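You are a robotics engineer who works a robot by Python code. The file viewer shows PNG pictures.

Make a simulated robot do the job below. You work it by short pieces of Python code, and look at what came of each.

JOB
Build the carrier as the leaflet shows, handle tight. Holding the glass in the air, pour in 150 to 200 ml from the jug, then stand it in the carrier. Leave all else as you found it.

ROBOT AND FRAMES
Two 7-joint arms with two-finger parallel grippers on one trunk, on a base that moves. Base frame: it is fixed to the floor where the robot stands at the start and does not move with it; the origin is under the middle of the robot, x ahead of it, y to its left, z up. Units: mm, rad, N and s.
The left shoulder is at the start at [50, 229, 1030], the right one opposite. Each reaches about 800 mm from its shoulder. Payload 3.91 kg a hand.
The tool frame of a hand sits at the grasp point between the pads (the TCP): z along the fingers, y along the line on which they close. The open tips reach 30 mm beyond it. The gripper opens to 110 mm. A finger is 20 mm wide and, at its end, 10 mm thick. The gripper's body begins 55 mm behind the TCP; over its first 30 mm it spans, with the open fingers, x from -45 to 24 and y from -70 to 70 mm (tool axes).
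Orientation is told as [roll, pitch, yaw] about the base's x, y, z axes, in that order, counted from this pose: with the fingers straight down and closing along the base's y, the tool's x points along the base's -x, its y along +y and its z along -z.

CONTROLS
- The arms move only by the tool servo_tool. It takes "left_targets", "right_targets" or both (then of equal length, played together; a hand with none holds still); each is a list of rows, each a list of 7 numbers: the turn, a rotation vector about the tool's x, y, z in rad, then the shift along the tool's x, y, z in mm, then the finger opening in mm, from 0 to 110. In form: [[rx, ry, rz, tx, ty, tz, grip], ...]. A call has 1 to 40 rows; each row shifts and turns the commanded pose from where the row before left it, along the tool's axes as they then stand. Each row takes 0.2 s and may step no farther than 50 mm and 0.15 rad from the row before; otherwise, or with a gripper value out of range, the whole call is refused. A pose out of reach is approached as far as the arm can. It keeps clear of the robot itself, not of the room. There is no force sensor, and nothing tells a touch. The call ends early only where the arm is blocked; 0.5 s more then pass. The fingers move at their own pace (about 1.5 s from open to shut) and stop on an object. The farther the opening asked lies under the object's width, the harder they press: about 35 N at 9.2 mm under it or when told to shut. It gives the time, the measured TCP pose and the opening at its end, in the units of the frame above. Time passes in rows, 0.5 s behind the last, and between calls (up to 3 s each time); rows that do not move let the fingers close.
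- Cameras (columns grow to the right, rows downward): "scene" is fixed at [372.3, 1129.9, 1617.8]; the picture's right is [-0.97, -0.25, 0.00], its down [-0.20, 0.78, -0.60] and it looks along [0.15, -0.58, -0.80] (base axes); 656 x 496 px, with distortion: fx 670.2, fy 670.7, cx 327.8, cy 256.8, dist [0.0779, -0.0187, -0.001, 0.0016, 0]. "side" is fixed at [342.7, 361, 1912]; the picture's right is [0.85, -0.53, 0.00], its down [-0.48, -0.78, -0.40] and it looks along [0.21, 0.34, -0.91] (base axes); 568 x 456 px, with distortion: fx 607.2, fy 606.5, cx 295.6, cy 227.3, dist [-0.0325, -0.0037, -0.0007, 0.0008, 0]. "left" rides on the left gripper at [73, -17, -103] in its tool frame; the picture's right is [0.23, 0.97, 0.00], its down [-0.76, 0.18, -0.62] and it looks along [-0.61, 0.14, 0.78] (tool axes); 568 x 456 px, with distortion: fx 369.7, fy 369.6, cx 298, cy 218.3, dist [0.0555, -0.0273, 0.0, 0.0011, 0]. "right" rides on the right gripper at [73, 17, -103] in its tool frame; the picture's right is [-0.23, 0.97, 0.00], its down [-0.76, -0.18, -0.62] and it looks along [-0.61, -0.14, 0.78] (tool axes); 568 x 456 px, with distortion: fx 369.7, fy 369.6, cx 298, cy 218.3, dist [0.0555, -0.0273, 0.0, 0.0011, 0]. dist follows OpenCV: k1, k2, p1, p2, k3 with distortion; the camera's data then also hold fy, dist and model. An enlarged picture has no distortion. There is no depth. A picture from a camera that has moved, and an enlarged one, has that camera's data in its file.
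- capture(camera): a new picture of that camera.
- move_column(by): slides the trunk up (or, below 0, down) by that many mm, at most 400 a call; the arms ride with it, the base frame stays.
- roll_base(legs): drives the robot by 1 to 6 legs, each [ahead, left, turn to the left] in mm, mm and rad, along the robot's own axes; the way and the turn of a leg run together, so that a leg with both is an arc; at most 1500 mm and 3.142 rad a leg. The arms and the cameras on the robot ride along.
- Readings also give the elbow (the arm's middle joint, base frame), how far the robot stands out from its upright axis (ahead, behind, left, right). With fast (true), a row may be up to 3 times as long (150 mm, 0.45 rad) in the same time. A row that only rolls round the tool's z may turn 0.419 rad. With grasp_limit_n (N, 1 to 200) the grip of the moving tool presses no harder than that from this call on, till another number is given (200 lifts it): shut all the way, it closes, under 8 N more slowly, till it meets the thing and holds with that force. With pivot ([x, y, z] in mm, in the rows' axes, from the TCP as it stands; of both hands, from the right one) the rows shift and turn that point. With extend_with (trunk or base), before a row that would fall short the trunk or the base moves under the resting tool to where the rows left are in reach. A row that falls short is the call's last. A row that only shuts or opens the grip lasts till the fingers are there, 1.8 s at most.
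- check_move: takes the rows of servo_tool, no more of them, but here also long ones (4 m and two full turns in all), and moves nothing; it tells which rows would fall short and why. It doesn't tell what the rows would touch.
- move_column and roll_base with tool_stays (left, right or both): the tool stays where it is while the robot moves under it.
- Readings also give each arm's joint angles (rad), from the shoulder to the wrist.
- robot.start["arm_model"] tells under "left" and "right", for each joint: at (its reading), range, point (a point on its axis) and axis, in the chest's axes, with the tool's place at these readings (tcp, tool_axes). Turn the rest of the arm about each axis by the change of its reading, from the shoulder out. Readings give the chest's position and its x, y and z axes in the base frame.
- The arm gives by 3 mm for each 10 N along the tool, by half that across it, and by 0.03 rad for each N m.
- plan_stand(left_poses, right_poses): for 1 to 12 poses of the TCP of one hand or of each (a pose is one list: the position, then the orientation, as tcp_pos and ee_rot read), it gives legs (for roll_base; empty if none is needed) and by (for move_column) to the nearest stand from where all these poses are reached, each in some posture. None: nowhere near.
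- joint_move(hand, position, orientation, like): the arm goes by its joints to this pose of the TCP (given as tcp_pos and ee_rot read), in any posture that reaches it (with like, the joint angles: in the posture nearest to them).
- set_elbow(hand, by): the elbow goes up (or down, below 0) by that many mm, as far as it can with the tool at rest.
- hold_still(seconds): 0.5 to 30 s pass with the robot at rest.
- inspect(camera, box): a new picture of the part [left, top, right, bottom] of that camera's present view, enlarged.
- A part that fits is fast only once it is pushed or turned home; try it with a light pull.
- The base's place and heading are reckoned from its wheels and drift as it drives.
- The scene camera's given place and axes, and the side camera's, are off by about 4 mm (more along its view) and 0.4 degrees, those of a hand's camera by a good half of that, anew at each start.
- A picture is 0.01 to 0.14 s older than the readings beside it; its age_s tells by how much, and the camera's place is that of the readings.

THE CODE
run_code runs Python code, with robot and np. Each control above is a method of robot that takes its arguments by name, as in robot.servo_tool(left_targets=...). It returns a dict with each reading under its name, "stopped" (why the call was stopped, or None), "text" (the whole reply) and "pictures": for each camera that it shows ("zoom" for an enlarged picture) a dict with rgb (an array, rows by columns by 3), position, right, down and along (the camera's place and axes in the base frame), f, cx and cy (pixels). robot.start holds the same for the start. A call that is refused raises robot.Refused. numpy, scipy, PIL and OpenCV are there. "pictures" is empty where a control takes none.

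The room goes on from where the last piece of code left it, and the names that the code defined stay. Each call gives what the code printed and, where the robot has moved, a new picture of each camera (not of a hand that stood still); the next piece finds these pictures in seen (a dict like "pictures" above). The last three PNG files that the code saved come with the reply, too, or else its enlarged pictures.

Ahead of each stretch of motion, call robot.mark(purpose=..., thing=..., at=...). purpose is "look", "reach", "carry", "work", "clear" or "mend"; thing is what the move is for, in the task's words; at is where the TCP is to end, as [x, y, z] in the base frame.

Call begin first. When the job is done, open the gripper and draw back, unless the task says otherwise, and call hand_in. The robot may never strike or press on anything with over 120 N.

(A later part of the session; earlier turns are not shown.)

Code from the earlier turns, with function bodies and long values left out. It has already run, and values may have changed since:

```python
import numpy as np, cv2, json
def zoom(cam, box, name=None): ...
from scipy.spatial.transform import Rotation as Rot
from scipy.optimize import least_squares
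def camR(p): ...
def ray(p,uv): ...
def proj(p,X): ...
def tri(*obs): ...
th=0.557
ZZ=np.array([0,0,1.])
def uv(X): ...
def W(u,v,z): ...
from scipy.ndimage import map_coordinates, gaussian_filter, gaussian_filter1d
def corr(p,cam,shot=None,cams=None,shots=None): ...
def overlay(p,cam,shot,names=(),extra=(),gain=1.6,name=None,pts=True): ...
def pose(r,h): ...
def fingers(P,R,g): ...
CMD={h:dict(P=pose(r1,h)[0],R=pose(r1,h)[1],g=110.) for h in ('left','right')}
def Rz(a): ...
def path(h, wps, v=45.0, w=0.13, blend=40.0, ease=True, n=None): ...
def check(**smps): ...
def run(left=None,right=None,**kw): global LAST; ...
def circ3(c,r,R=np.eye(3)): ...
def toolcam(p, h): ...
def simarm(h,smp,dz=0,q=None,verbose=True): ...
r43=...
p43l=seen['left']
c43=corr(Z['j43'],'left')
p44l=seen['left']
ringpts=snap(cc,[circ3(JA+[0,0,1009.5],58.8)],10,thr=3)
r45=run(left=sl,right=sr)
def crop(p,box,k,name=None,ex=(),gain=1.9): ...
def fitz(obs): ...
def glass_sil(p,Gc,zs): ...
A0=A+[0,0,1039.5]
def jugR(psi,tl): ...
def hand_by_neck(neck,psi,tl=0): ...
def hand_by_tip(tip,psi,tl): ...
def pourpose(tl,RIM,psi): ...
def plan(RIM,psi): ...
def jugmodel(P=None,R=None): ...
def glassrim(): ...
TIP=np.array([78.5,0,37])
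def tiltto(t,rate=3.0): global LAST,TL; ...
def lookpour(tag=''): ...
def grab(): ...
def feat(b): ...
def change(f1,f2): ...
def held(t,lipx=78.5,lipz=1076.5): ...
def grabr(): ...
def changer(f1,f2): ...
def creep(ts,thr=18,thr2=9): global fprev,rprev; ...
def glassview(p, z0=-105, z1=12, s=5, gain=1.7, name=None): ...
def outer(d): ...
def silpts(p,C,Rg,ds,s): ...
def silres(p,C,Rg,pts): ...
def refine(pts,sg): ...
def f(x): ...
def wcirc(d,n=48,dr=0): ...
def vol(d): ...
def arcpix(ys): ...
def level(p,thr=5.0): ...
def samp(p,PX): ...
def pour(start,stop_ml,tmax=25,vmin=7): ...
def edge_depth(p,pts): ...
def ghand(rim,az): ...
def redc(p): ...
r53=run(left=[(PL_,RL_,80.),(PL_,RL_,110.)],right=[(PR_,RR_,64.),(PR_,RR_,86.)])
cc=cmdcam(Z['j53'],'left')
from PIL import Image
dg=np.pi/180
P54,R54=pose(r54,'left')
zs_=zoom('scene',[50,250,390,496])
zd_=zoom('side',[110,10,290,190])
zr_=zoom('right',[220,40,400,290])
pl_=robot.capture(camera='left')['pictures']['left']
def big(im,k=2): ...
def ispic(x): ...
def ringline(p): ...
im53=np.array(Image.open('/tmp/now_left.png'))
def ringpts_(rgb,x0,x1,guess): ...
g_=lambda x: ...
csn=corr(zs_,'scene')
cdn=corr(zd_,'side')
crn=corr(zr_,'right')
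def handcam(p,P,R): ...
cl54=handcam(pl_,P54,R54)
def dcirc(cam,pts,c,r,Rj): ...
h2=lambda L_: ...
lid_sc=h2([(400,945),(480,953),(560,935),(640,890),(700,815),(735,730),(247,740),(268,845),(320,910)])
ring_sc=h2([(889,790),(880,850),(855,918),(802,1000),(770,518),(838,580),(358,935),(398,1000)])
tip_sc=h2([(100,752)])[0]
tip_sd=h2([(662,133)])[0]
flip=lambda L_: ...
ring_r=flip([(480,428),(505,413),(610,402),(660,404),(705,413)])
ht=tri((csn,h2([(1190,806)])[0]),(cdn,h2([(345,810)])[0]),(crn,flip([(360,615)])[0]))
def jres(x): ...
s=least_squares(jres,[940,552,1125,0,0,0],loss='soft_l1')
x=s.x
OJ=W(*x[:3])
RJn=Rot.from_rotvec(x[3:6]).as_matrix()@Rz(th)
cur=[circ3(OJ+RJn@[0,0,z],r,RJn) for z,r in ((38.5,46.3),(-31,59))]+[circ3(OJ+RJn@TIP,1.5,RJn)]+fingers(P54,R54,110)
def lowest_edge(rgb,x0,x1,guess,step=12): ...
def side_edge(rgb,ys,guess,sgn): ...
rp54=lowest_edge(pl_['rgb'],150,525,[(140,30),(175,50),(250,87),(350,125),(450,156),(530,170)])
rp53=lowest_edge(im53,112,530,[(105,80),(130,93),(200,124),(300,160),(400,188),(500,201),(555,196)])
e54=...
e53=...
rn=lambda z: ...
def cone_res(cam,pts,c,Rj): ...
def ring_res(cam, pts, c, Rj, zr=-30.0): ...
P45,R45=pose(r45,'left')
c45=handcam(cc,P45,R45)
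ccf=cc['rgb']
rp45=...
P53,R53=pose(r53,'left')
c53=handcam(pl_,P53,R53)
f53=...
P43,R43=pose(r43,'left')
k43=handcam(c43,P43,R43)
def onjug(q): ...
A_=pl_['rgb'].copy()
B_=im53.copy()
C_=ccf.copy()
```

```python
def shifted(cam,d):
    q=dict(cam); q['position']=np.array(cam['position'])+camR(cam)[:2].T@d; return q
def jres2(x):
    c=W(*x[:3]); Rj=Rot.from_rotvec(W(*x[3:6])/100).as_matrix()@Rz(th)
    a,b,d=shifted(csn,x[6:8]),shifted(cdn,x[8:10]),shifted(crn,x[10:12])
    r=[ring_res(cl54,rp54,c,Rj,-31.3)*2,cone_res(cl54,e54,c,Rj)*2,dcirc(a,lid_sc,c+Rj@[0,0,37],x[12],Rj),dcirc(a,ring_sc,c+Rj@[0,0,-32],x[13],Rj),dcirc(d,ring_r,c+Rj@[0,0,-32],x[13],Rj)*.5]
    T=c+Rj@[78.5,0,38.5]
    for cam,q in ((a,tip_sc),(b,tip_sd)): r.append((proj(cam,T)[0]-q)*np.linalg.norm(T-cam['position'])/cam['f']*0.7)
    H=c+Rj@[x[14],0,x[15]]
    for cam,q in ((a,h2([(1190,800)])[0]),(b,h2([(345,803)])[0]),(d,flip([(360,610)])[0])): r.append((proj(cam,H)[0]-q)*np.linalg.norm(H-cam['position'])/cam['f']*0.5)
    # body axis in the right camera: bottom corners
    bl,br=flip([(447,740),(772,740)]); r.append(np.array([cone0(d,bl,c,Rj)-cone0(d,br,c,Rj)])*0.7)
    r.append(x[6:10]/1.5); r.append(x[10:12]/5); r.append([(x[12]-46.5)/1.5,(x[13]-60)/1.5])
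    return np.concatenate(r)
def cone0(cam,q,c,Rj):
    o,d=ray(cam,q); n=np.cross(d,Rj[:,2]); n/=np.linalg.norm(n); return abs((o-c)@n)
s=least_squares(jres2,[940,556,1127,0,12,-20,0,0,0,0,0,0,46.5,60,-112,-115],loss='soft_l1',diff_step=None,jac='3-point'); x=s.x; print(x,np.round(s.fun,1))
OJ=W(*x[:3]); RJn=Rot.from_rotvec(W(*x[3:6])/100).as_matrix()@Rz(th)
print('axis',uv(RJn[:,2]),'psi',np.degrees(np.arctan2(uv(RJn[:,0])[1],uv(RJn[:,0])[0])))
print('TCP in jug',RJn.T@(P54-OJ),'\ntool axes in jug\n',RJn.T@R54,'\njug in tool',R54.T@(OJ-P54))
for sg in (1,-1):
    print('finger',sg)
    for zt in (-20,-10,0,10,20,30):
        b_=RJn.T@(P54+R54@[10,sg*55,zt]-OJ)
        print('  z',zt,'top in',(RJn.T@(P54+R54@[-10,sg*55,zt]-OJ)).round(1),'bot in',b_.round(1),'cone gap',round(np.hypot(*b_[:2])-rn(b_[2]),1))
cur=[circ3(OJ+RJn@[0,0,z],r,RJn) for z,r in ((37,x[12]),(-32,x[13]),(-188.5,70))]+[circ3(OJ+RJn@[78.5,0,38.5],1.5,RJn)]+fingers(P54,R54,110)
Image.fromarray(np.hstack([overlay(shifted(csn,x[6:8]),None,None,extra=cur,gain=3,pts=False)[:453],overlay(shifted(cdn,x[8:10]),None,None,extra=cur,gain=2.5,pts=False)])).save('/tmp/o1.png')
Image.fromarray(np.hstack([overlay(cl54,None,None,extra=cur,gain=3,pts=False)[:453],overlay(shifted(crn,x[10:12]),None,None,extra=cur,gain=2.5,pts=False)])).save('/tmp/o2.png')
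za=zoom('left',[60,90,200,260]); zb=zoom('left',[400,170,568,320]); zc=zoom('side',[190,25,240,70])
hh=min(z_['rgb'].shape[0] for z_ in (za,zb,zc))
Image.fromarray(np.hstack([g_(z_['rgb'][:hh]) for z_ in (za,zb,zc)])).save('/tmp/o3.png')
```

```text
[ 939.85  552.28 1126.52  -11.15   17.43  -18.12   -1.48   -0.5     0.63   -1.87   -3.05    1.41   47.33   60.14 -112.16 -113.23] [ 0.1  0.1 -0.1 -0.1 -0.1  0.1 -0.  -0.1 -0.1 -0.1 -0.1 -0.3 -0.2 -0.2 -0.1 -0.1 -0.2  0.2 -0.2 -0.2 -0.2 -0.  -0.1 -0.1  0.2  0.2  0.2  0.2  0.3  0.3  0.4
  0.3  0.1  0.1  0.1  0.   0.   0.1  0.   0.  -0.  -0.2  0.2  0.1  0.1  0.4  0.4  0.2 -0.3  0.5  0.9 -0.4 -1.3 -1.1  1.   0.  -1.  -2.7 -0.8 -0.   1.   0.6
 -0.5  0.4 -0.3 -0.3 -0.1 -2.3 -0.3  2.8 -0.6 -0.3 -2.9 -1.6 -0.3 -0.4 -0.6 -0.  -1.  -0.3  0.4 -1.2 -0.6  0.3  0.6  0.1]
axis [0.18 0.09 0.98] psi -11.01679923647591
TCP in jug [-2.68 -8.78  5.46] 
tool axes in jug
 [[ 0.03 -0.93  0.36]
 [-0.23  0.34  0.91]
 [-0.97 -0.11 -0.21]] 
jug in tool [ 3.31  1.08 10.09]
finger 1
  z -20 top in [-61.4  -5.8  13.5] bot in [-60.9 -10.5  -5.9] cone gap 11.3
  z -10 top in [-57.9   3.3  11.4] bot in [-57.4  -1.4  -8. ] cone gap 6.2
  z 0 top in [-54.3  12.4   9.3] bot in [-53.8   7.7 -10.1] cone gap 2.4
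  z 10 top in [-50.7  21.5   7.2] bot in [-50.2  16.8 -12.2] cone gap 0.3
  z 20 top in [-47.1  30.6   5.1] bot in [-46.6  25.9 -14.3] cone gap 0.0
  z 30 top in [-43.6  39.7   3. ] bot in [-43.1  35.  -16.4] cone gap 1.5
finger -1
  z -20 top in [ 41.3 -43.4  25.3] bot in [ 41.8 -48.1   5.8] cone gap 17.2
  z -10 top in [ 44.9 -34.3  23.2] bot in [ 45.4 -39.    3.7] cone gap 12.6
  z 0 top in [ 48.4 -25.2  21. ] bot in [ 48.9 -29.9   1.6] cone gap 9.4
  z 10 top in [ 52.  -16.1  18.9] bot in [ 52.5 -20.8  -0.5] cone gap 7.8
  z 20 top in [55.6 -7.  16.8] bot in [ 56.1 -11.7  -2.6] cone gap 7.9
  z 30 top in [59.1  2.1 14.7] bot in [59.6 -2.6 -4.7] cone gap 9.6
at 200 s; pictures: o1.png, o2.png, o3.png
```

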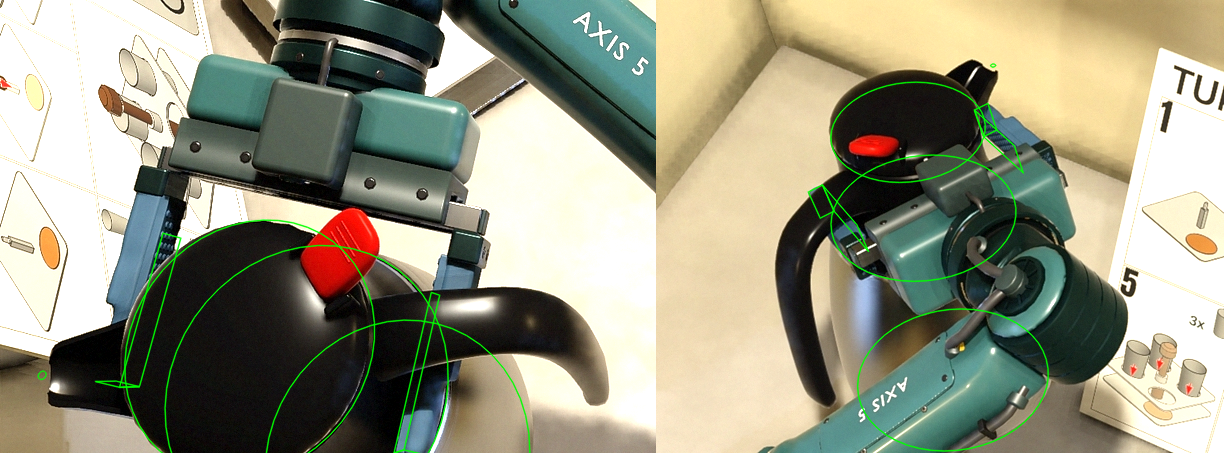

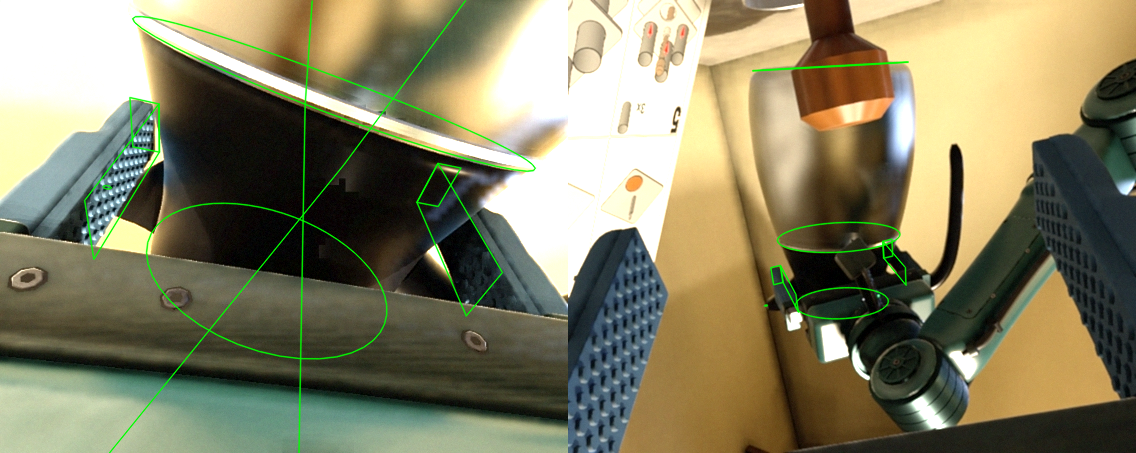

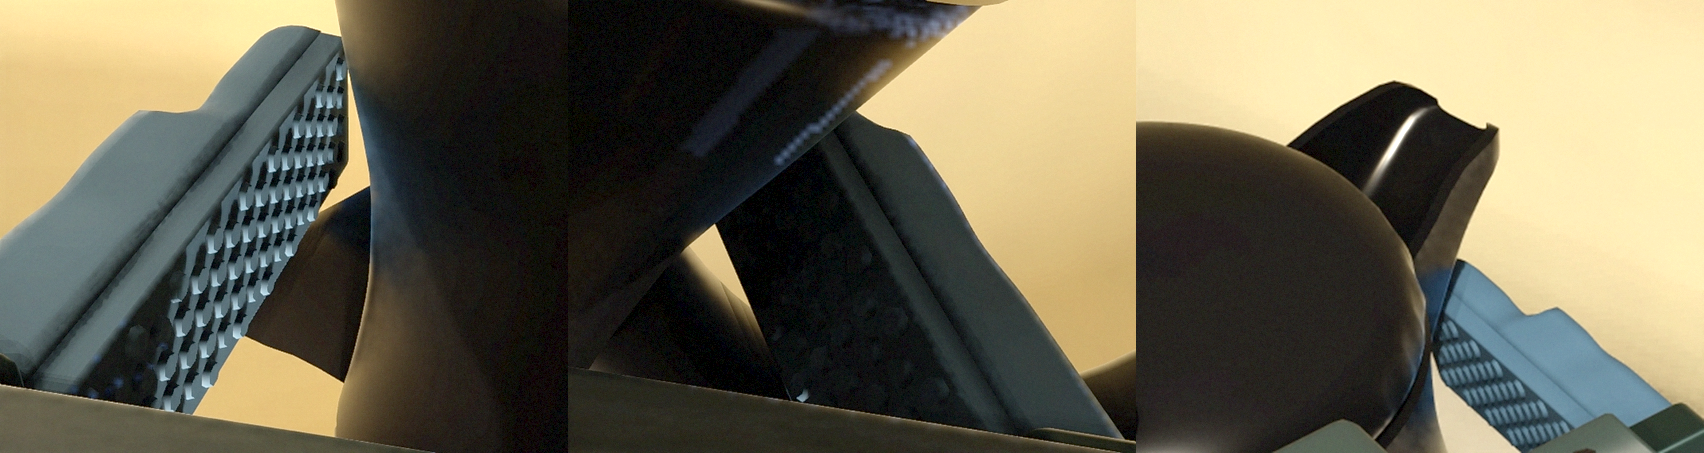

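```python
robot.mark(purpose='mend',thing='jug',at=[float(v_) for v_ in P54])
r55=run(left=[(CMD['left']['P'],CMD['left']['R'],0.)]*3)
```

```text
left uv [ 937.24  544.55 1133.4 ] rot [0.021, -1.188, 1.587] grip 102.5 meas-cmd(uv) [ 2.24 -0.45 -1.6 ] mrad [0.98 7.88 2.28] q [1.246, 0.908, -0.766, 1.782, 0.113, -1.958, 1.082] elb [ 646.95  549.45 1045.6 ]
clock 201.1 chest [303.3, 287.3, 1095.3] rows 3
at 201 s; pictures: scene, left, side
```

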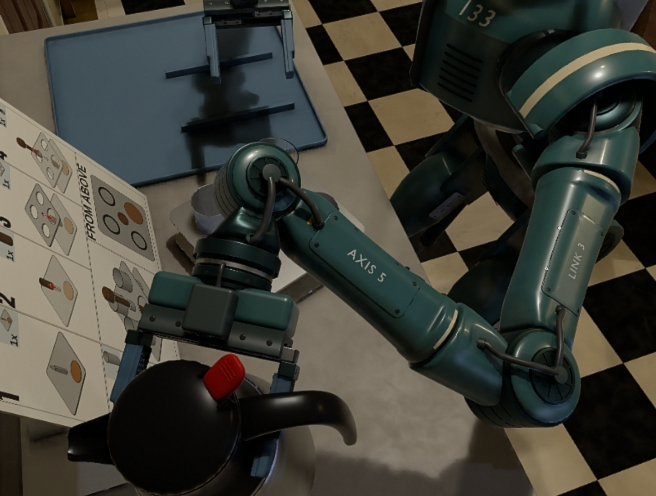

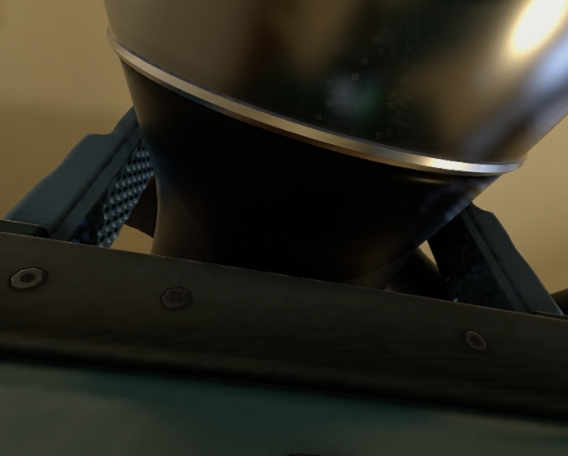

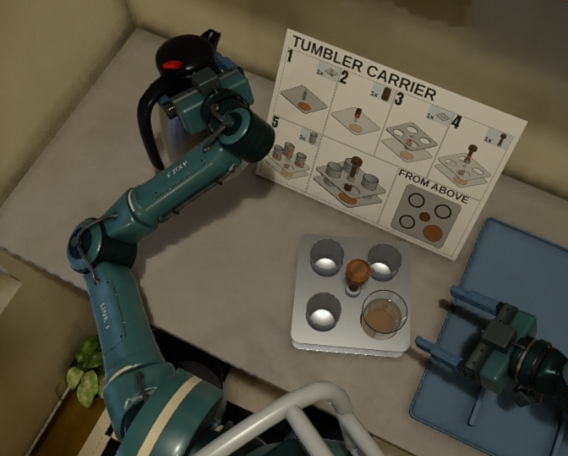

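```python
zs_=zoom('scene',[50,250,390,496]); zd_=zoom('side',[110,10,290,190]); zr_=zoom('right',[220,40,400,290]); rr_=robot.capture(camera='left'); pl_=rr_['pictures']['left']
G_=lambda im,k:np.clip(255*(im/255*k)**0.85,0,255).astype(np.uint8)
Image.fromarray(big(G_(zs_['rgb'],3))).save('/tmp/o1.png')
Image.fromarray(np.hstack([big(G_(zd_['rgb'],2.2)),big(G_(zr_['rgb'],2.2))[::-1,::-1]])).save('/tmp/o2.png')
Image.fromarray(big(G_(pl_['rgb'],3))).save('/tmp/o3.png')
print(np.abs(pl_['rgb'].astype(float)-seen['left']['rgb']).mean())
```

```text
11.685363643851412
at 201 s; pictures: o1.png, o3.png
```

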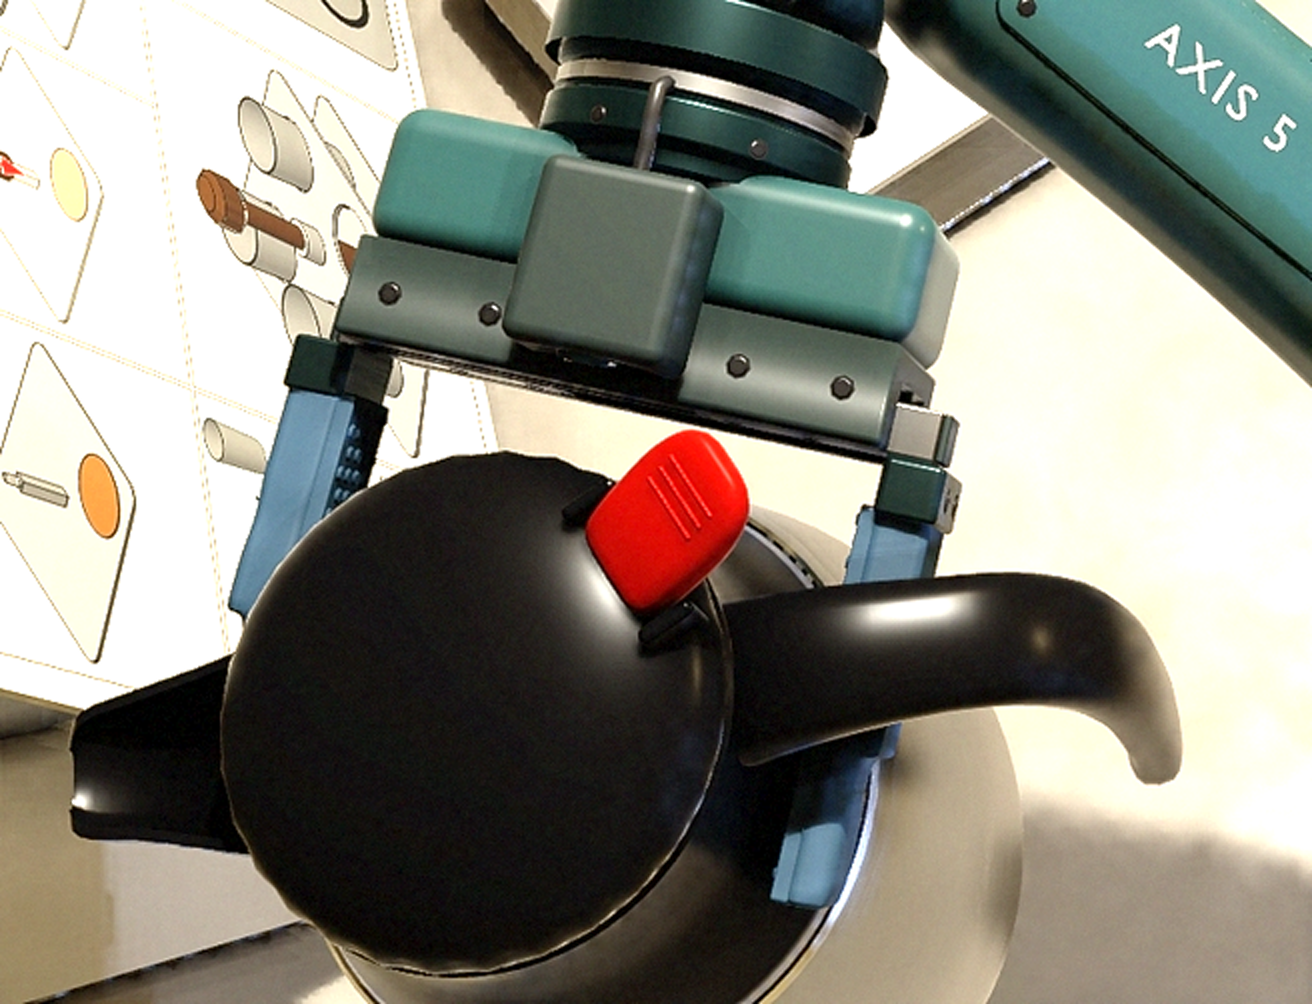

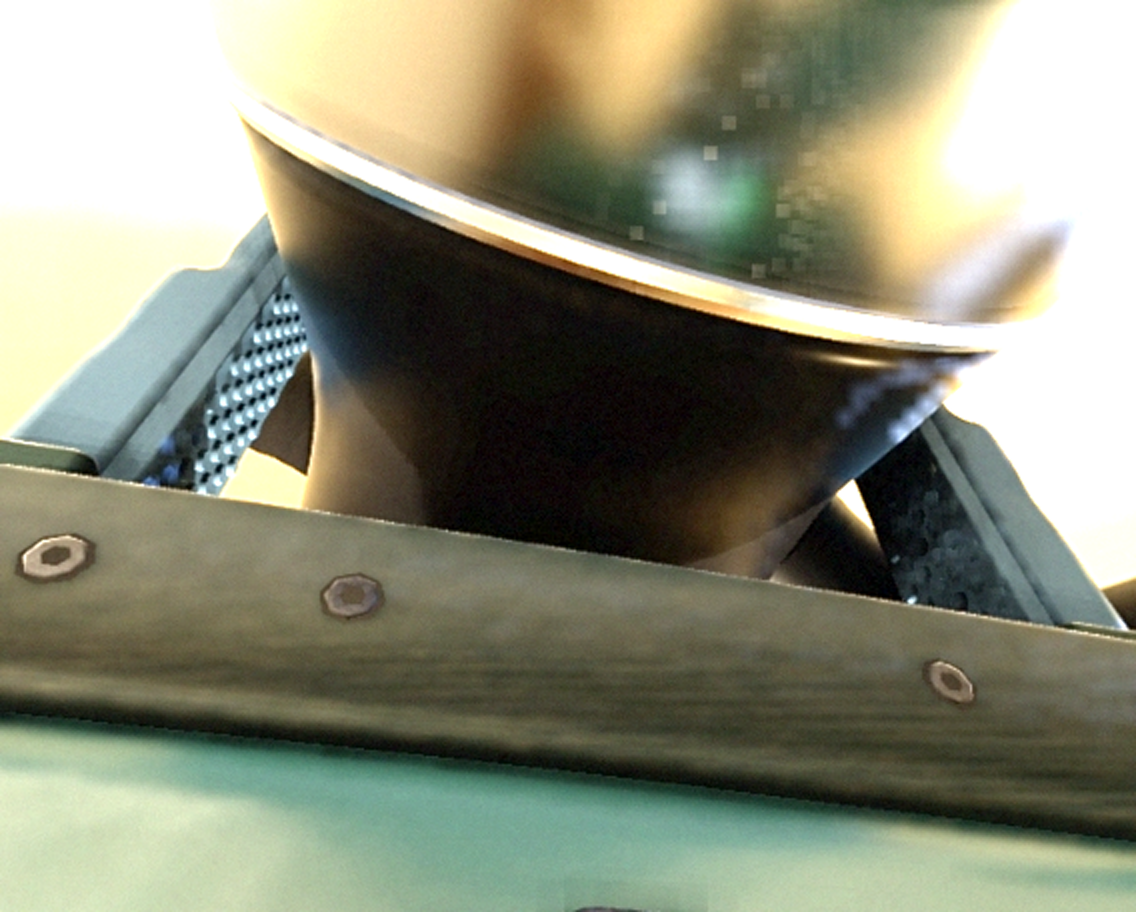

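```python
p2=robot.capture(camera='left')['pictures']['left']
print(np.abs(pl_['rgb'].astype(float)-p2['rgb']).mean())
gs=[(122,60),(150,77),(250,124),(350,154),(420,172),(490,177)]
for im_ in (seen['left']['rgb'],pl_['rgb'],p2['rgb']):
    print(lowest_edge(im_,130,490,gs,step=45)[:,1].round(1))
Image.fromarray(big(G_(zd_['rgb'],2.2))).save('/tmp/o1.png')
Image.fromarray(big(G_(zr_['rgb'],2.2))[::-1,::-1]).save('/tmp/o2.png')
```

```text
12.630559673832469
[ 65.9  92.1 112.5 129.1 143.8 156.5 166.7 173.5]
[ 65.9  92.1 112.5 129.2 143.8 156.6 166.7 173.5]
[ 66.   92.1 112.5 129.2 143.8 156.5 166.6 173.5]
at 201 s; pictures: o1.png, o2.png
```

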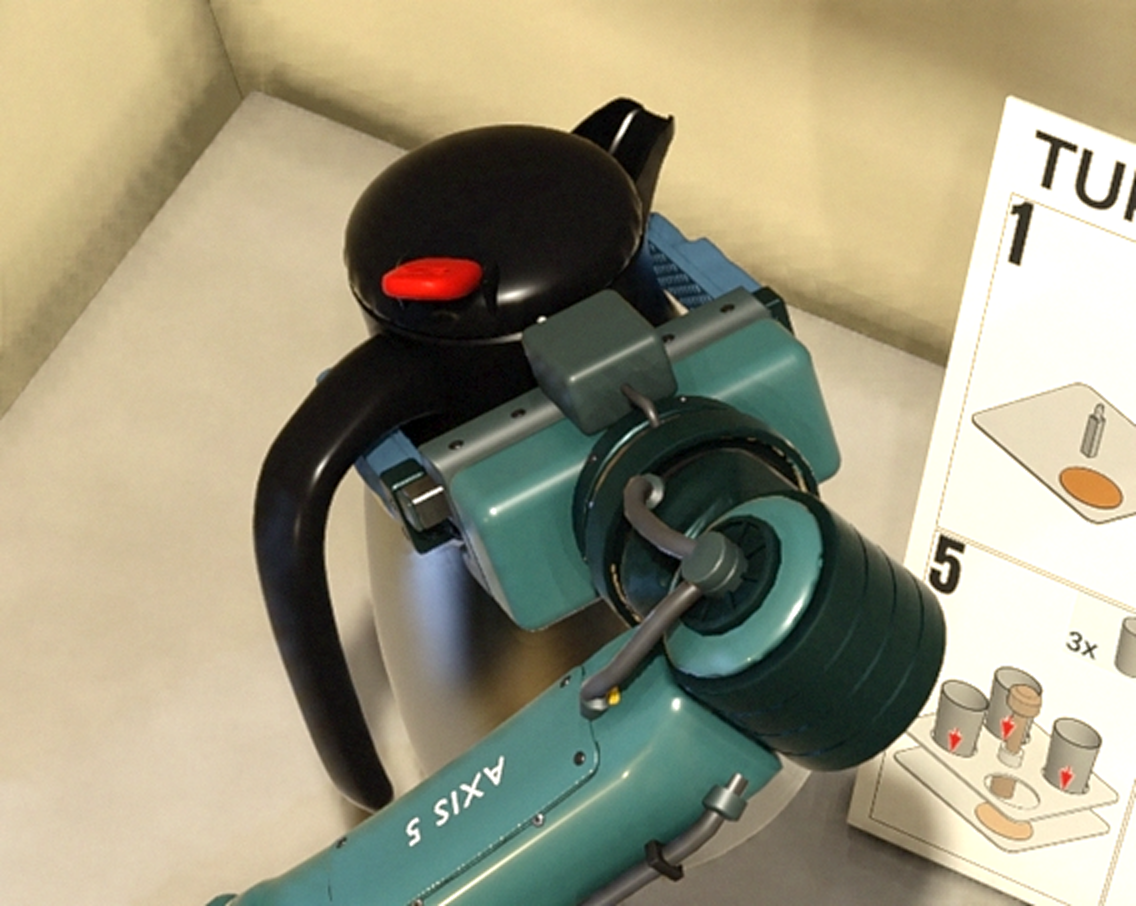

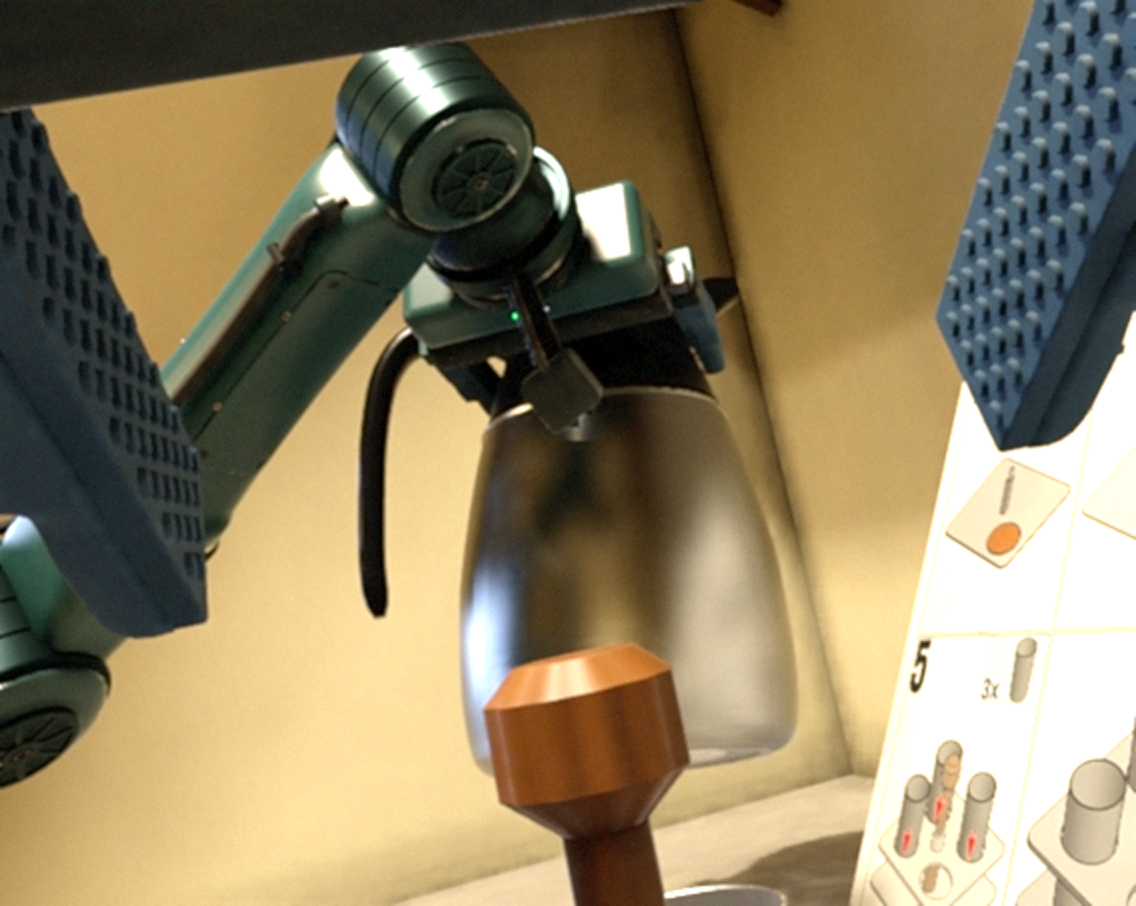

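```python
P55,R55=pose(r55,'left'); cl54=handcam(pl_,P55,R55); csn=corr(zs_,'scene'); cdn=corr(zd_,'side'); crn=corr(zr_,'right')
rp54=lowest_edge(pl_['rgb'],132,492,gs)
e54=np.vstack([side_edge(pl_['rgb'],range(66,104,6),[(60,121),(106,134)],-1),side_edge(pl_['rgb'],range(182,202,4),[(178,498),(205,469)],1)])
lid_sc=h2([(380,963),(450,974),(530,958),(610,912),(675,845),(712,770),(726,690),(223,760),(245,865),(300,922)])
ring_sc=h2([(872,790),(862,860),(835,925),(775,1000),(760,528),(815,583),(335,950),(372,1000)])
tip_sc=h2([(74,772)])[0]; tip_sd=h2([(652,109)])[0]
ring_r=flip([(487,424),(510,407),(612,391),(665,390),(708,397)])
def jres3(x):
    c=W(*x[:3]); Rj=Rot.from_rotvec(W(*x[3:6])/100).as_matrix()@Rz(th)
    a,b,d=shifted(csn,x[6:8]),shifted(cdn,x[8:10]),shifted(crn,x[10:12])
    r=[ring_res(cl54,rp54,c,Rj,-31.3)*2,cone_res(cl54,e54,c,Rj)*2,dcirc(a,lid_sc,c+Rj@[0,0,37],x[12],Rj),dcirc(a,ring_sc,c+Rj@[0,0,-32],x[13],Rj),dcirc(d,ring_r,c+Rj@[0,0,-32],x[13],Rj)*.5]
    T=c+Rj@[78.5,0,38.5]
    for cam,q in ((a,tip_sc),(b,tip_sd)): r.append((proj(cam,T)[0]-q)*np.linalg.norm(T-cam['position'])/cam['f']*0.7)
    H=c+Rj@[x[14],0,x[15]]
    for cam,q in ((a,h2([(1156,775)])[0]),(b,h2([(376,801)])[0]),(d,flip([(376,610)])[0])): r.append((proj(cam,H)[0]-q)*np.linalg.norm(H-cam['position'])/cam['f']*0.5)
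    bl,br=flip([(467,735),(795,715)]); r.append(np.array([cone0(d,bl,c,Rj)-cone0(d,br,c,Rj)])*0.7)
    r.append(x[6:10]/1.5); r.append(x[10:12]/5); r.append([(x[12]-46.5)/1.5,(x[13]-60)/1.5])
    return np.concatenate(r)
x0=x.copy()
s=least_squares(jres3,x0,loss='soft_l1',jac='3-point'); x=s.x; print(x,np.round(s.fun,1))
OJ=W(*x[:3]); RJn=Rot.from_rotvec(W(*x[3:6])/100).as_matrix()@Rz(th)
def report(OJ,RJn,P,R,g):
    print('axis',uv(RJn[:,2]),'psi',np.degrees(np.arctan2(uv(RJn[:,0])[1],uv(RJn[:,0])[0])))
    T=RJn.T@R; print('TCP in jug',RJn.T@(P-OJ),'az',np.degrees(np.arctan2(T[1,2],T[0,2])).round(1),'down',np.degrees(np.arcsin(-T[2,2])).round(1),'ytilt',np.degrees(np.arcsin(T[2,1])).round(1),'jug in tool',R.T@(OJ-P))
    for sg in (1,-1):
        print('finger',sg)
        for zt in (-20,-10,0,10,20,30):
            b_=RJn.T@(P+R@[10,sg*g/2,zt]-OJ)
            print('  z',zt,'top in',(RJn.T@(P+R@[-10,sg*g/2,zt]-OJ)).round(1),'bot in',b_.round(1),'cone gap',round(np.hypot(*b_[:2])-rn(b_[2]),1))
report(OJ,RJn,P55,R55,102.5)
cur=[circ3(OJ+RJn@[0,0,z],r,RJn) for z,r in ((37,x[12]),(-32,x[13]))]+[circ3(OJ+RJn@[78.5,0,38.5],1.5,RJn)]+fingers(P55,R55,102.5)
Image.fromarray(np.hstack([overlay(shifted(csn,x[6:8]),None,None,extra=cur,gain=3,pts=False)[:453],overlay(shifted(cdn,x[8:10]),None,None,extra=cur,gain=2.5,pts=False)])).save('/tmp/o1.png')
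Image.fromarray(np.hstack([overlay(cl54,None,None,extra=cur,gain=3,pts=False)[:453],overlay(shifted(crn,x[10:12]),None,None,extra=cur+[circ3(OJ+RJn@[0,0,-188.5],70,RJn)],gain=2.5,pts=False)])).save('/tmp/o2.png')
```

```text
[ 944.39  553.08 1128.83  -16.4    14.45  -17.56   -1.51   -1.17    0.6    -1.97   -3.28    1.99   46.47   60.67 -112.46 -113.92] [-0.4 -0.4 -0.2 -0.2 -0.2 -0.2 -0.2 -0.2 -0.2 -0.2 -0.2  0.   0.1 -0.1  0.1  0.1  0.1  0.1  0.2  0.2  0.1  0.2  0.1  0.3 -3.6  0.4  0.4  0.5  0.5  0.4 -0.
 -0.   0.2  0.1  0.1  0.1  0.1 -0.1  0.2 -0.2  0.   0.   0.1 -0.   0.4  0.8  0.6  0.6  0.6 -1.2 -2.4 -0.7 -0.  -1.1 -1.4 -1.  -0.3  0.2  1.9  2.2 -0.2  0.4
 -0.7 -0.5 -0.1 -2.7 -0.9  4.2 -0.3 -0.3 -1.2 -2.3 -0.7 -0.2 -1.1 -0.  -1.  -0.8  0.4 -1.3 -0.7  0.4 -0.   0.4]
axis [0.16 0.15 0.98] psi -10.75459459162065
TCP in jug [ -5.98 -10.24   2.07] az 69.4 down 9.9 ytilt -3.1 jug in tool [ 0.13 -1.99 11.87]
finger 1
  z -20 top in [-60.9  -9.3  12.6] bot in [-61.1 -12.9  -7.1] cone gap 11.5
  z -10 top in [-57.4  -0.1  10.9] bot in [-57.6  -3.7  -8.8] cone gap 6.3
  z 0 top in [-54.    9.1   9.1] bot in [-54.1   5.5 -10.5] cone gap 2.4
  z 10 top in [-50.5  18.3   7.4] bot in [-50.7  14.7 -12.3] cone gap 0.1
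  z 20 top in [-47.   27.5   5.7] bot in [-47.2  23.9 -14. ] cone gap -0.3
  z 30 top in [-43.6  36.8   4. ] bot in [-43.8  33.2 -15.7] cone gap 1.1
finger -1
  z -20 top in [ 35.3 -44.4  18.1] bot in [ 35.1 -48.   -1.6] cone gap 10.4
  z -10 top in [ 38.7 -35.2  16.4] bot in [ 38.5 -38.8  -3.3] cone gap 5.1
  z 0 top in [ 42.2 -26.   14.7] bot in [ 42.  -29.6  -5. ] cone gap 1.2
  z 10 top in [ 45.7 -16.8  13. ] bot in [ 45.5 -20.4  -6.7] cone gap -0.9
  z 20 top in [49.1 -7.5 11.2] bot in [ 48.9 -11.1  -8.4] cone gap -1.2
  z 30 top in [52.6  1.7  9.5] bot in [ 52.4  -1.9 -10.2] cone gap 0.5
at 201 s; pictures: o1.png, o2.png
```

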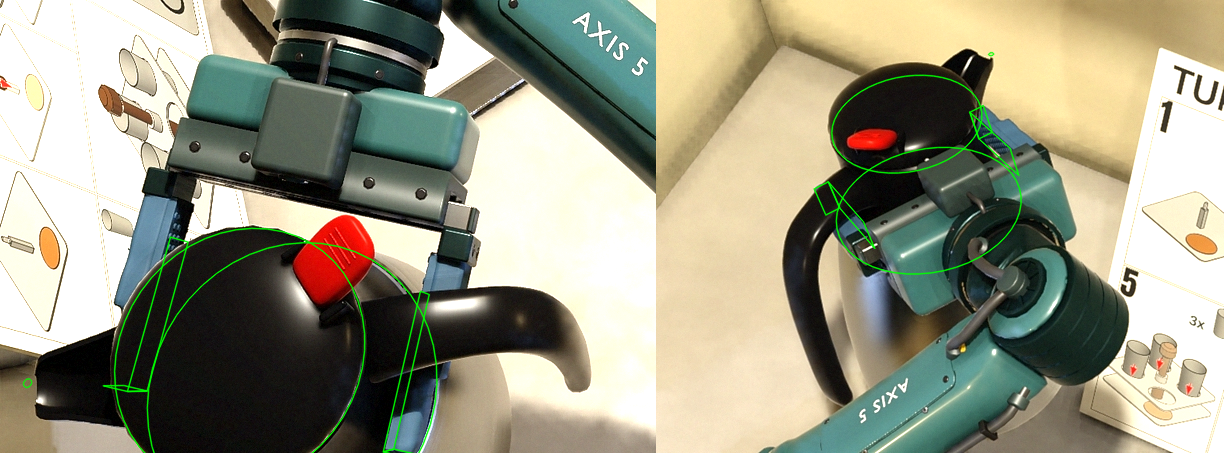

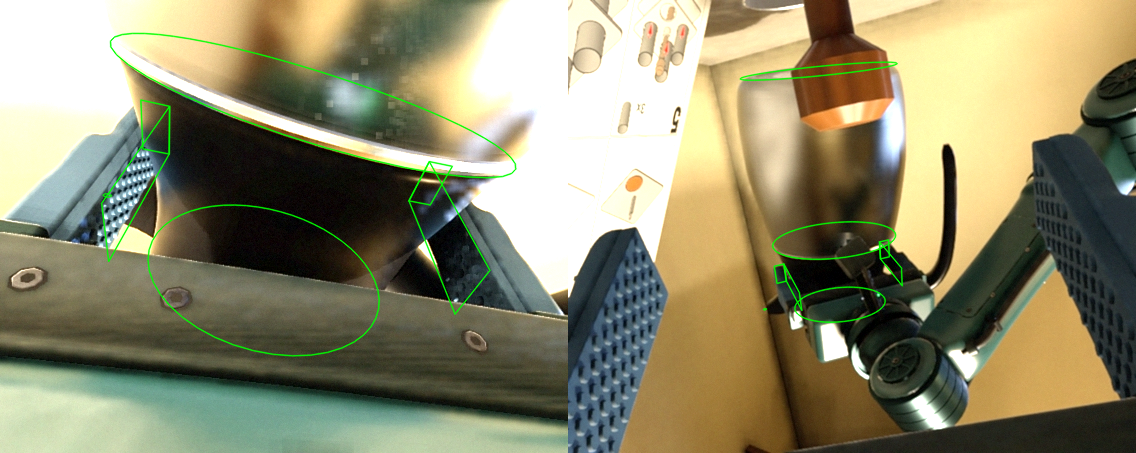

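```python
Pin=RJn.T@(P55-OJ); Tin=RJn.T@R55
print('A0',uv(A0))
def relR(az,down,yt):
    z=np.array([np.cos(az*dg)*np.cos(down*dg),np.sin(az*dg)*np.cos(down*dg),-np.sin(down*dg)]); y0=np.array([-np.sin(az*dg),np.cos(az*dg),0]); x0=np.cross(y0,z)
    y=y0*np.cos(yt*dg)-x0*np.sin(yt*dg); return np.c_[np.cross(y,z),y,z]
def gaps(P,T,g=110.,zs=np.arange(-60,30.1,1.)):
    out=[]
    for sg in (1,-1):
        bot=P+np.c_[np.full(len(zs),10.),np.full(len(zs),sg*g/2),zs]@T.T
        out.append((np.hypot(bot[:,0],bot[:,1])-rn(bot[:,2])).min())
    top=np.vstack([P+np.c_[np.full(len(zs),-10.),np.full(len(zs),g/2+t),zs]@T.T for t in (0,5,10)]); m=np.abs(top[:,1])<12
    zh=np.interp(-top[m,0],[49,57.5,67,77,86.5],[7.2,11.7,14.6,15,13])+7*(1-np.sqrt(1-(top[m,1]/12)**2)); out.append((zh-top[m,2]).min() if m.any() else 99)
    top=P+np.c_[np.full(len(zs),-10.),np.full(len(zs),-g/2),zs]@T.T; m=np.abs(top[:,1])<15
    zp=np.interp(top[m,0],[50,56.6,65.5,77],[9.4,17.4,26,34])-3+20*(top[m,1]/15)**2; out.append((zp-top[m,2]).min() if m.any() else 99)
    return np.array(out)
print('cone(handle side), cone(spout side), handle, spout')
print('now',gaps(Pin,Tin,102.5),'opened',gaps(Pin,Tin))
print('entry r45',gaps(Rz(th).T@(P45-A0),Rz(th).T@R45))
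print('r53',gaps(Rz(th).T@(P53-A0-W(-1,-4,0)),Rz(th).T@R53))
from scipy.optimize import minimize
for az,down in ((69.4,9.9),(69.4,7),(69.4,4),(74,7),(74,4)):
    def cost(v):
        T=relR(az,down,v[2]); P=np.array([0,0,v[1]])+T[:,1]*v[0]-T[:,2]*11; G=gaps(P,T); return -min(G[0]*2,G[1]*2,G[2],G[3])+0.05*abs(v[2])
    b=min((minimize(cost,[0,z0_,-3],method='Nelder-Mead') for z0_ in (-2,-4,-6)),key=lambda o:o.fun); v=b.x; T=relR(az,down,v[2]); P=np.array([0,0,v[1]])+T[:,1]*v[0]-T[:,2]*11
    print(az,down,v,'TCP',P,gaps(P,T))
print('present: lateral',(Pin@Tin[:,1]).round(2),'height at the axis',(Pin+Tin[:,2]*11.9)[2].round(2))
def hand_at(neck,Rj=None):
    Rj=Rz(th) if Rj is None else Rj
    return np.array(neck)+Rj@Pin,Rj@Tin
Pa,Ra=hand_at(W(1022,668,1092)); Pb,Rb=hand_at(A0+ZZ*12)
L=path('left',[(Pa,Ra,0,22),(Pb,Rb,0,14)],w=0.06,blend=25)
for (P,R,g) in L:
    cam=P+R@np.array([73,-17,-103.]); Rj=R@Tin.T; O_=P-Rj@Pin; rim=uv(O_+Rj@[0,0,-188.5]); 
    print(uv(P).round(),'cam',uv(cam).round(),'gap',round(963+(uv(cam)[2]-852)*.58-uv(cam)[0]),'jug bottom',rim.round(),'lowest',round(rim[2]-70*np.sqrt(1-Rj[2,2]**2)))
check(left=L); simarm('left',L)
```

```text
A0 [1050.85  687.64 1039.5 ]
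cone(handle side), cone(spout side), handle, spout
now [-0.33 -1.31  0.78 -2.22] opened [3.34 2.5  1.96 2.67]
entry r45 [ 2.26  4.11 -0.4   4.1 ]
r53 [ 3.69  3.06 -1.39  1.97]
69.4 9.9 [ 0.01 -4.6  -0.02] TCP [ -3.82 -10.14  -2.71] [ 1.45  1.45  2.89 13.67]
69.4 7 [ 0.01 -3.98 -0.01] TCP [ -3.85 -10.22  -2.64] [ 1.73  1.73  3.46 12.23]
69.4 4 [ 0.   -3.36 -0.01] TCP [ -3.86 -10.27  -2.59] [ 1.98  1.98  3.97 10.72]
74 7 [ 0.   -3.94 -0.01] TCP [ -3.01 -10.49  -2.6 ] [ 1.74  1.74  3.49 10.3 ]
74 4 [ 0.   -3.5  -0.01] TCP [ -3.03 -10.55  -2.73] [1.94 1.94 3.87 9.22]
present: lateral 1.99 height at the axis 0.02
[ 939.  551. 1133.] cam [ 894.  436. 1103.] gap 215 jug bottom [919. 532. 944.] lowest 930
[ 950.  566. 1127.] cam [ 908.  451. 1093.] gap 195 jug bottom [934. 551. 938.] lowest 925
[ 962.  583. 1121.] cam [ 924.  468. 1084.] gap 173 jug bottom [951. 572. 931.] lowest 921
[ 975.  600. 1115.] cam [ 940.  485. 1074.] gap 151 jug bottom [967. 594. 924.] lowest 917
[ 987.  617. 1109.] cam [ 957.  502. 1064.] gap 129 jug bottom [984. 616. 918.] lowest 912
[ 999.  634. 1103.] cam [ 973.  519. 1054.] gap 107 jug bottom [1000.  637.  912.] lowest 909
[1011.  650. 1096.] cam [ 988.  535. 1045.] gap 87 jug bottom [1015.  657.  905.] lowest 904
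[1020.  660. 1087.] cam [1000.  546. 1034.] gap 69 jug bottom [1026.  670.  897.] lowest 897
[1028.  666. 1077.] cam [1008.  552. 1024.] gap 55 jug bottom [1034.  676.  887.] lowest 887
[1036.  671. 1067.] cam [1015.  557. 1013.] gap 42 jug bottom [1042.  681.  876.] lowest 876
[1042.  676. 1057.] cam [1022.  562. 1004.] gap 29 jug bottom [1048.  686.  866.] lowest 866
[1045.  677. 1054.] cam [1024.  563. 1000.] gap 25 jug bottom [1051.  688.  863.] lowest 863
check: every row is in reach
left [ 1.24  0.74 -0.9   0.99 -0.22 -1.36  1.36] maxerr 0.0 elbow [ 683.97  514.21 1029.66] wrist [ 979.06  502.17 1086.32]
at 201 s; pictures: scene, side
```

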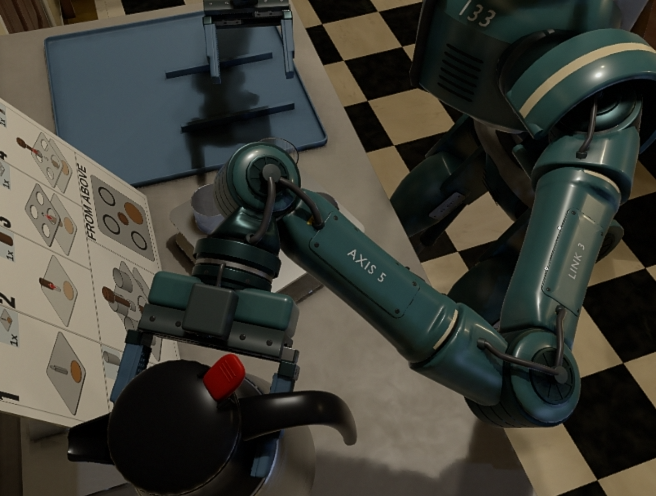

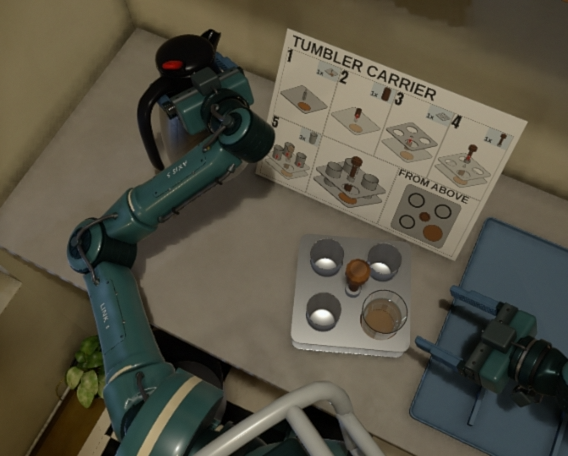

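```python
robot.mark(purpose='mend',thing='jug',at=[float(v_) for v_ in Pb])
r56=run(left=L)
P56,R56=pose(r56,'left'); pl56=robot.capture(camera='left')['pictures']['left']
print(lowest_edge(pl56['rgb'],130,490,gs,step=45)[:,1].round(1))
zd_=zoom('side',[110,0,290,180]); zr_=zoom('right',[230,30,370,220])
Rj=R56@Tin.T; O_=P56-Rj@Pin; print('jug',uv(O_),uv(Rj[:,2]))
cur=[circ3(O_+Rj@[0,0,z],r,Rj) for z,r in ((37,46.5),(-32,60.3),(-188.5,70))]+[circ3(O_+Rj@[76.5,0,38.5],1.5,Rj),circ3(O_+Rj@[-112.3,0,-113.5],3,Rj)]
Image.fromarray(np.hstack([overlay(shifted(corr(zd_,'side'),x[8:10]),None,None,extra=cur,gain=2.5,pts=False),overlay(shifted(corr(zr_,'right'),x[10:12]),None,None,extra=cur,gain=2.5,pts=False)[::-1,::-1]])).save('/tmp/o1.png')
```

```text
left uv [1045.85  677.89 1049.3 ] rot [-0.227, -1.389, 2.002] grip 102.5 meas-cmd(uv) [ 0.97  0.49 -4.27] mrad [-6.63 12.29  0.53] q [1.239, 0.735, -0.894, 0.977, -0.229, -1.356, 1.347] elb [ 686.22  510.73 1029.3 ]
clock 203.8 chest [303.4, 287.7, 1095.3] rows 12
[ 66.6  93.  113.5 130.3 144.7 157.4 167.4 174.3]
jug [1051.79  688.13 1047.16] [ 0.01 -0.    1.  ]
at 204 s; pictures: scene, left, side, o1.png
```

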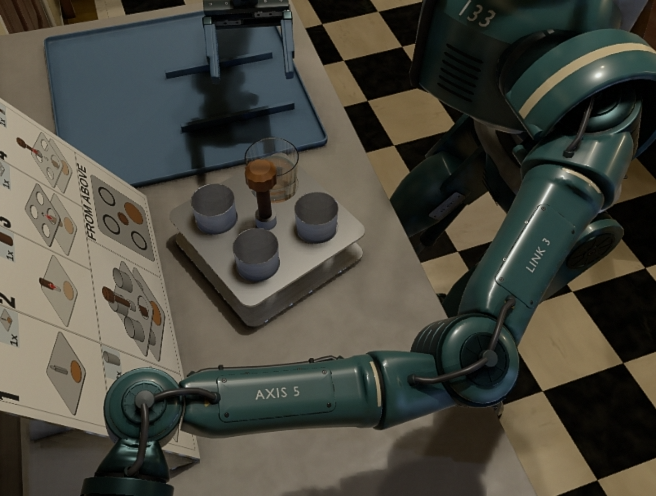

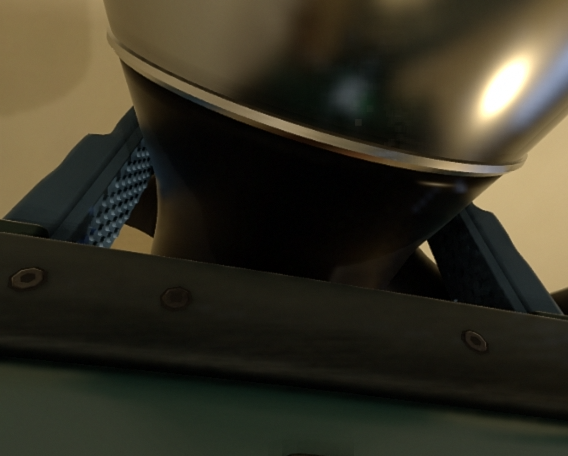

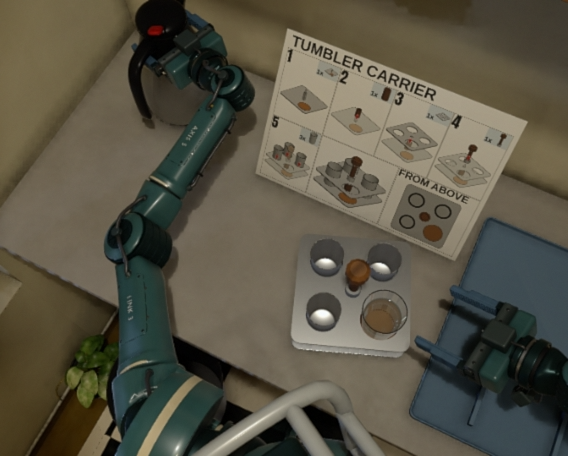

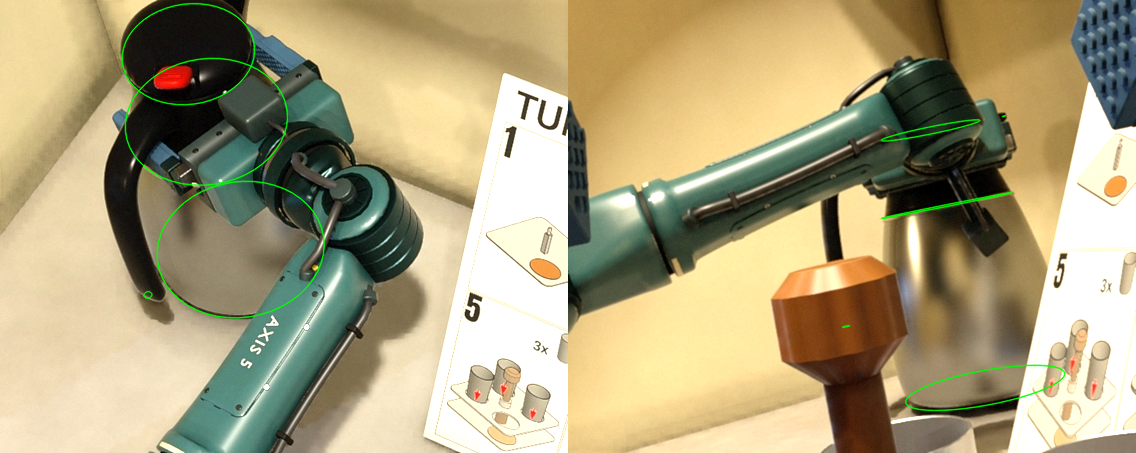

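```python
Pc,Rc2=hand_at(A0)
robot.mark(purpose='mend',thing='jug',at=[float(v_) for v_ in Pc])
r57=run(left=path('left',[(Pc,Rc2,0,4)]))
P57,R57=pose(r57,'left'); pl57=robot.capture(camera='left')['pictures']['left']
print(lowest_edge(pl57['rgb'],130,490,gs,step=45)[:,1].round(1))
Rj=R57@Tin.T; O_=P57-Rj@Pin; print('jug',uv(O_),uv(Rj[:,2])*100)
zd_=zoom('side',[110,0,290,180]); zr_=zoom('right',[230,30,370,220])
cur=[circ3(A0+[0,0,z],r) for z,r in ((37,46.5),(-32,60.3),(-188.5,70))]+[circ3(A0+Rz(th)@[-112.3,0,-113.5],3)]
Image.fromarray(np.hstack([overlay(shifted(corr(zd_,'side'),x[8:10]),None,None,extra=cur,gain=2.5,pts=False),G_(zr_['rgb'],2.2)[::-1,::-1]])).save('/tmp/o1.png')
print('lever px',redc(zoom('side',[110,0,260,135])))
```

```text
left uv [1043.46  675.96 1042.6 ] rot [-0.244, -1.395, 2.018] grip 102.5 meas-cmd(uv) [-1.41 -1.44  1.03] mrad [ 0.09 12.1  -0.16] q [1.218, 0.737, -0.894, 0.984, -0.241, -1.354, 1.368] elb [ 683.92  509.69 1025.5 ]
clock 205.0 chest [303.0, 286.4, 1095.6] rows 5
[ 66.6  93.  113.5 130.4 144.7 157.4 167.4 174.3]
jug [1049.42  686.21 1040.54] [ 1.02 -0.65 99.99]
lever px [190.57 115.82]
at 205 s; pictures: scene, left, side, o1.png
```

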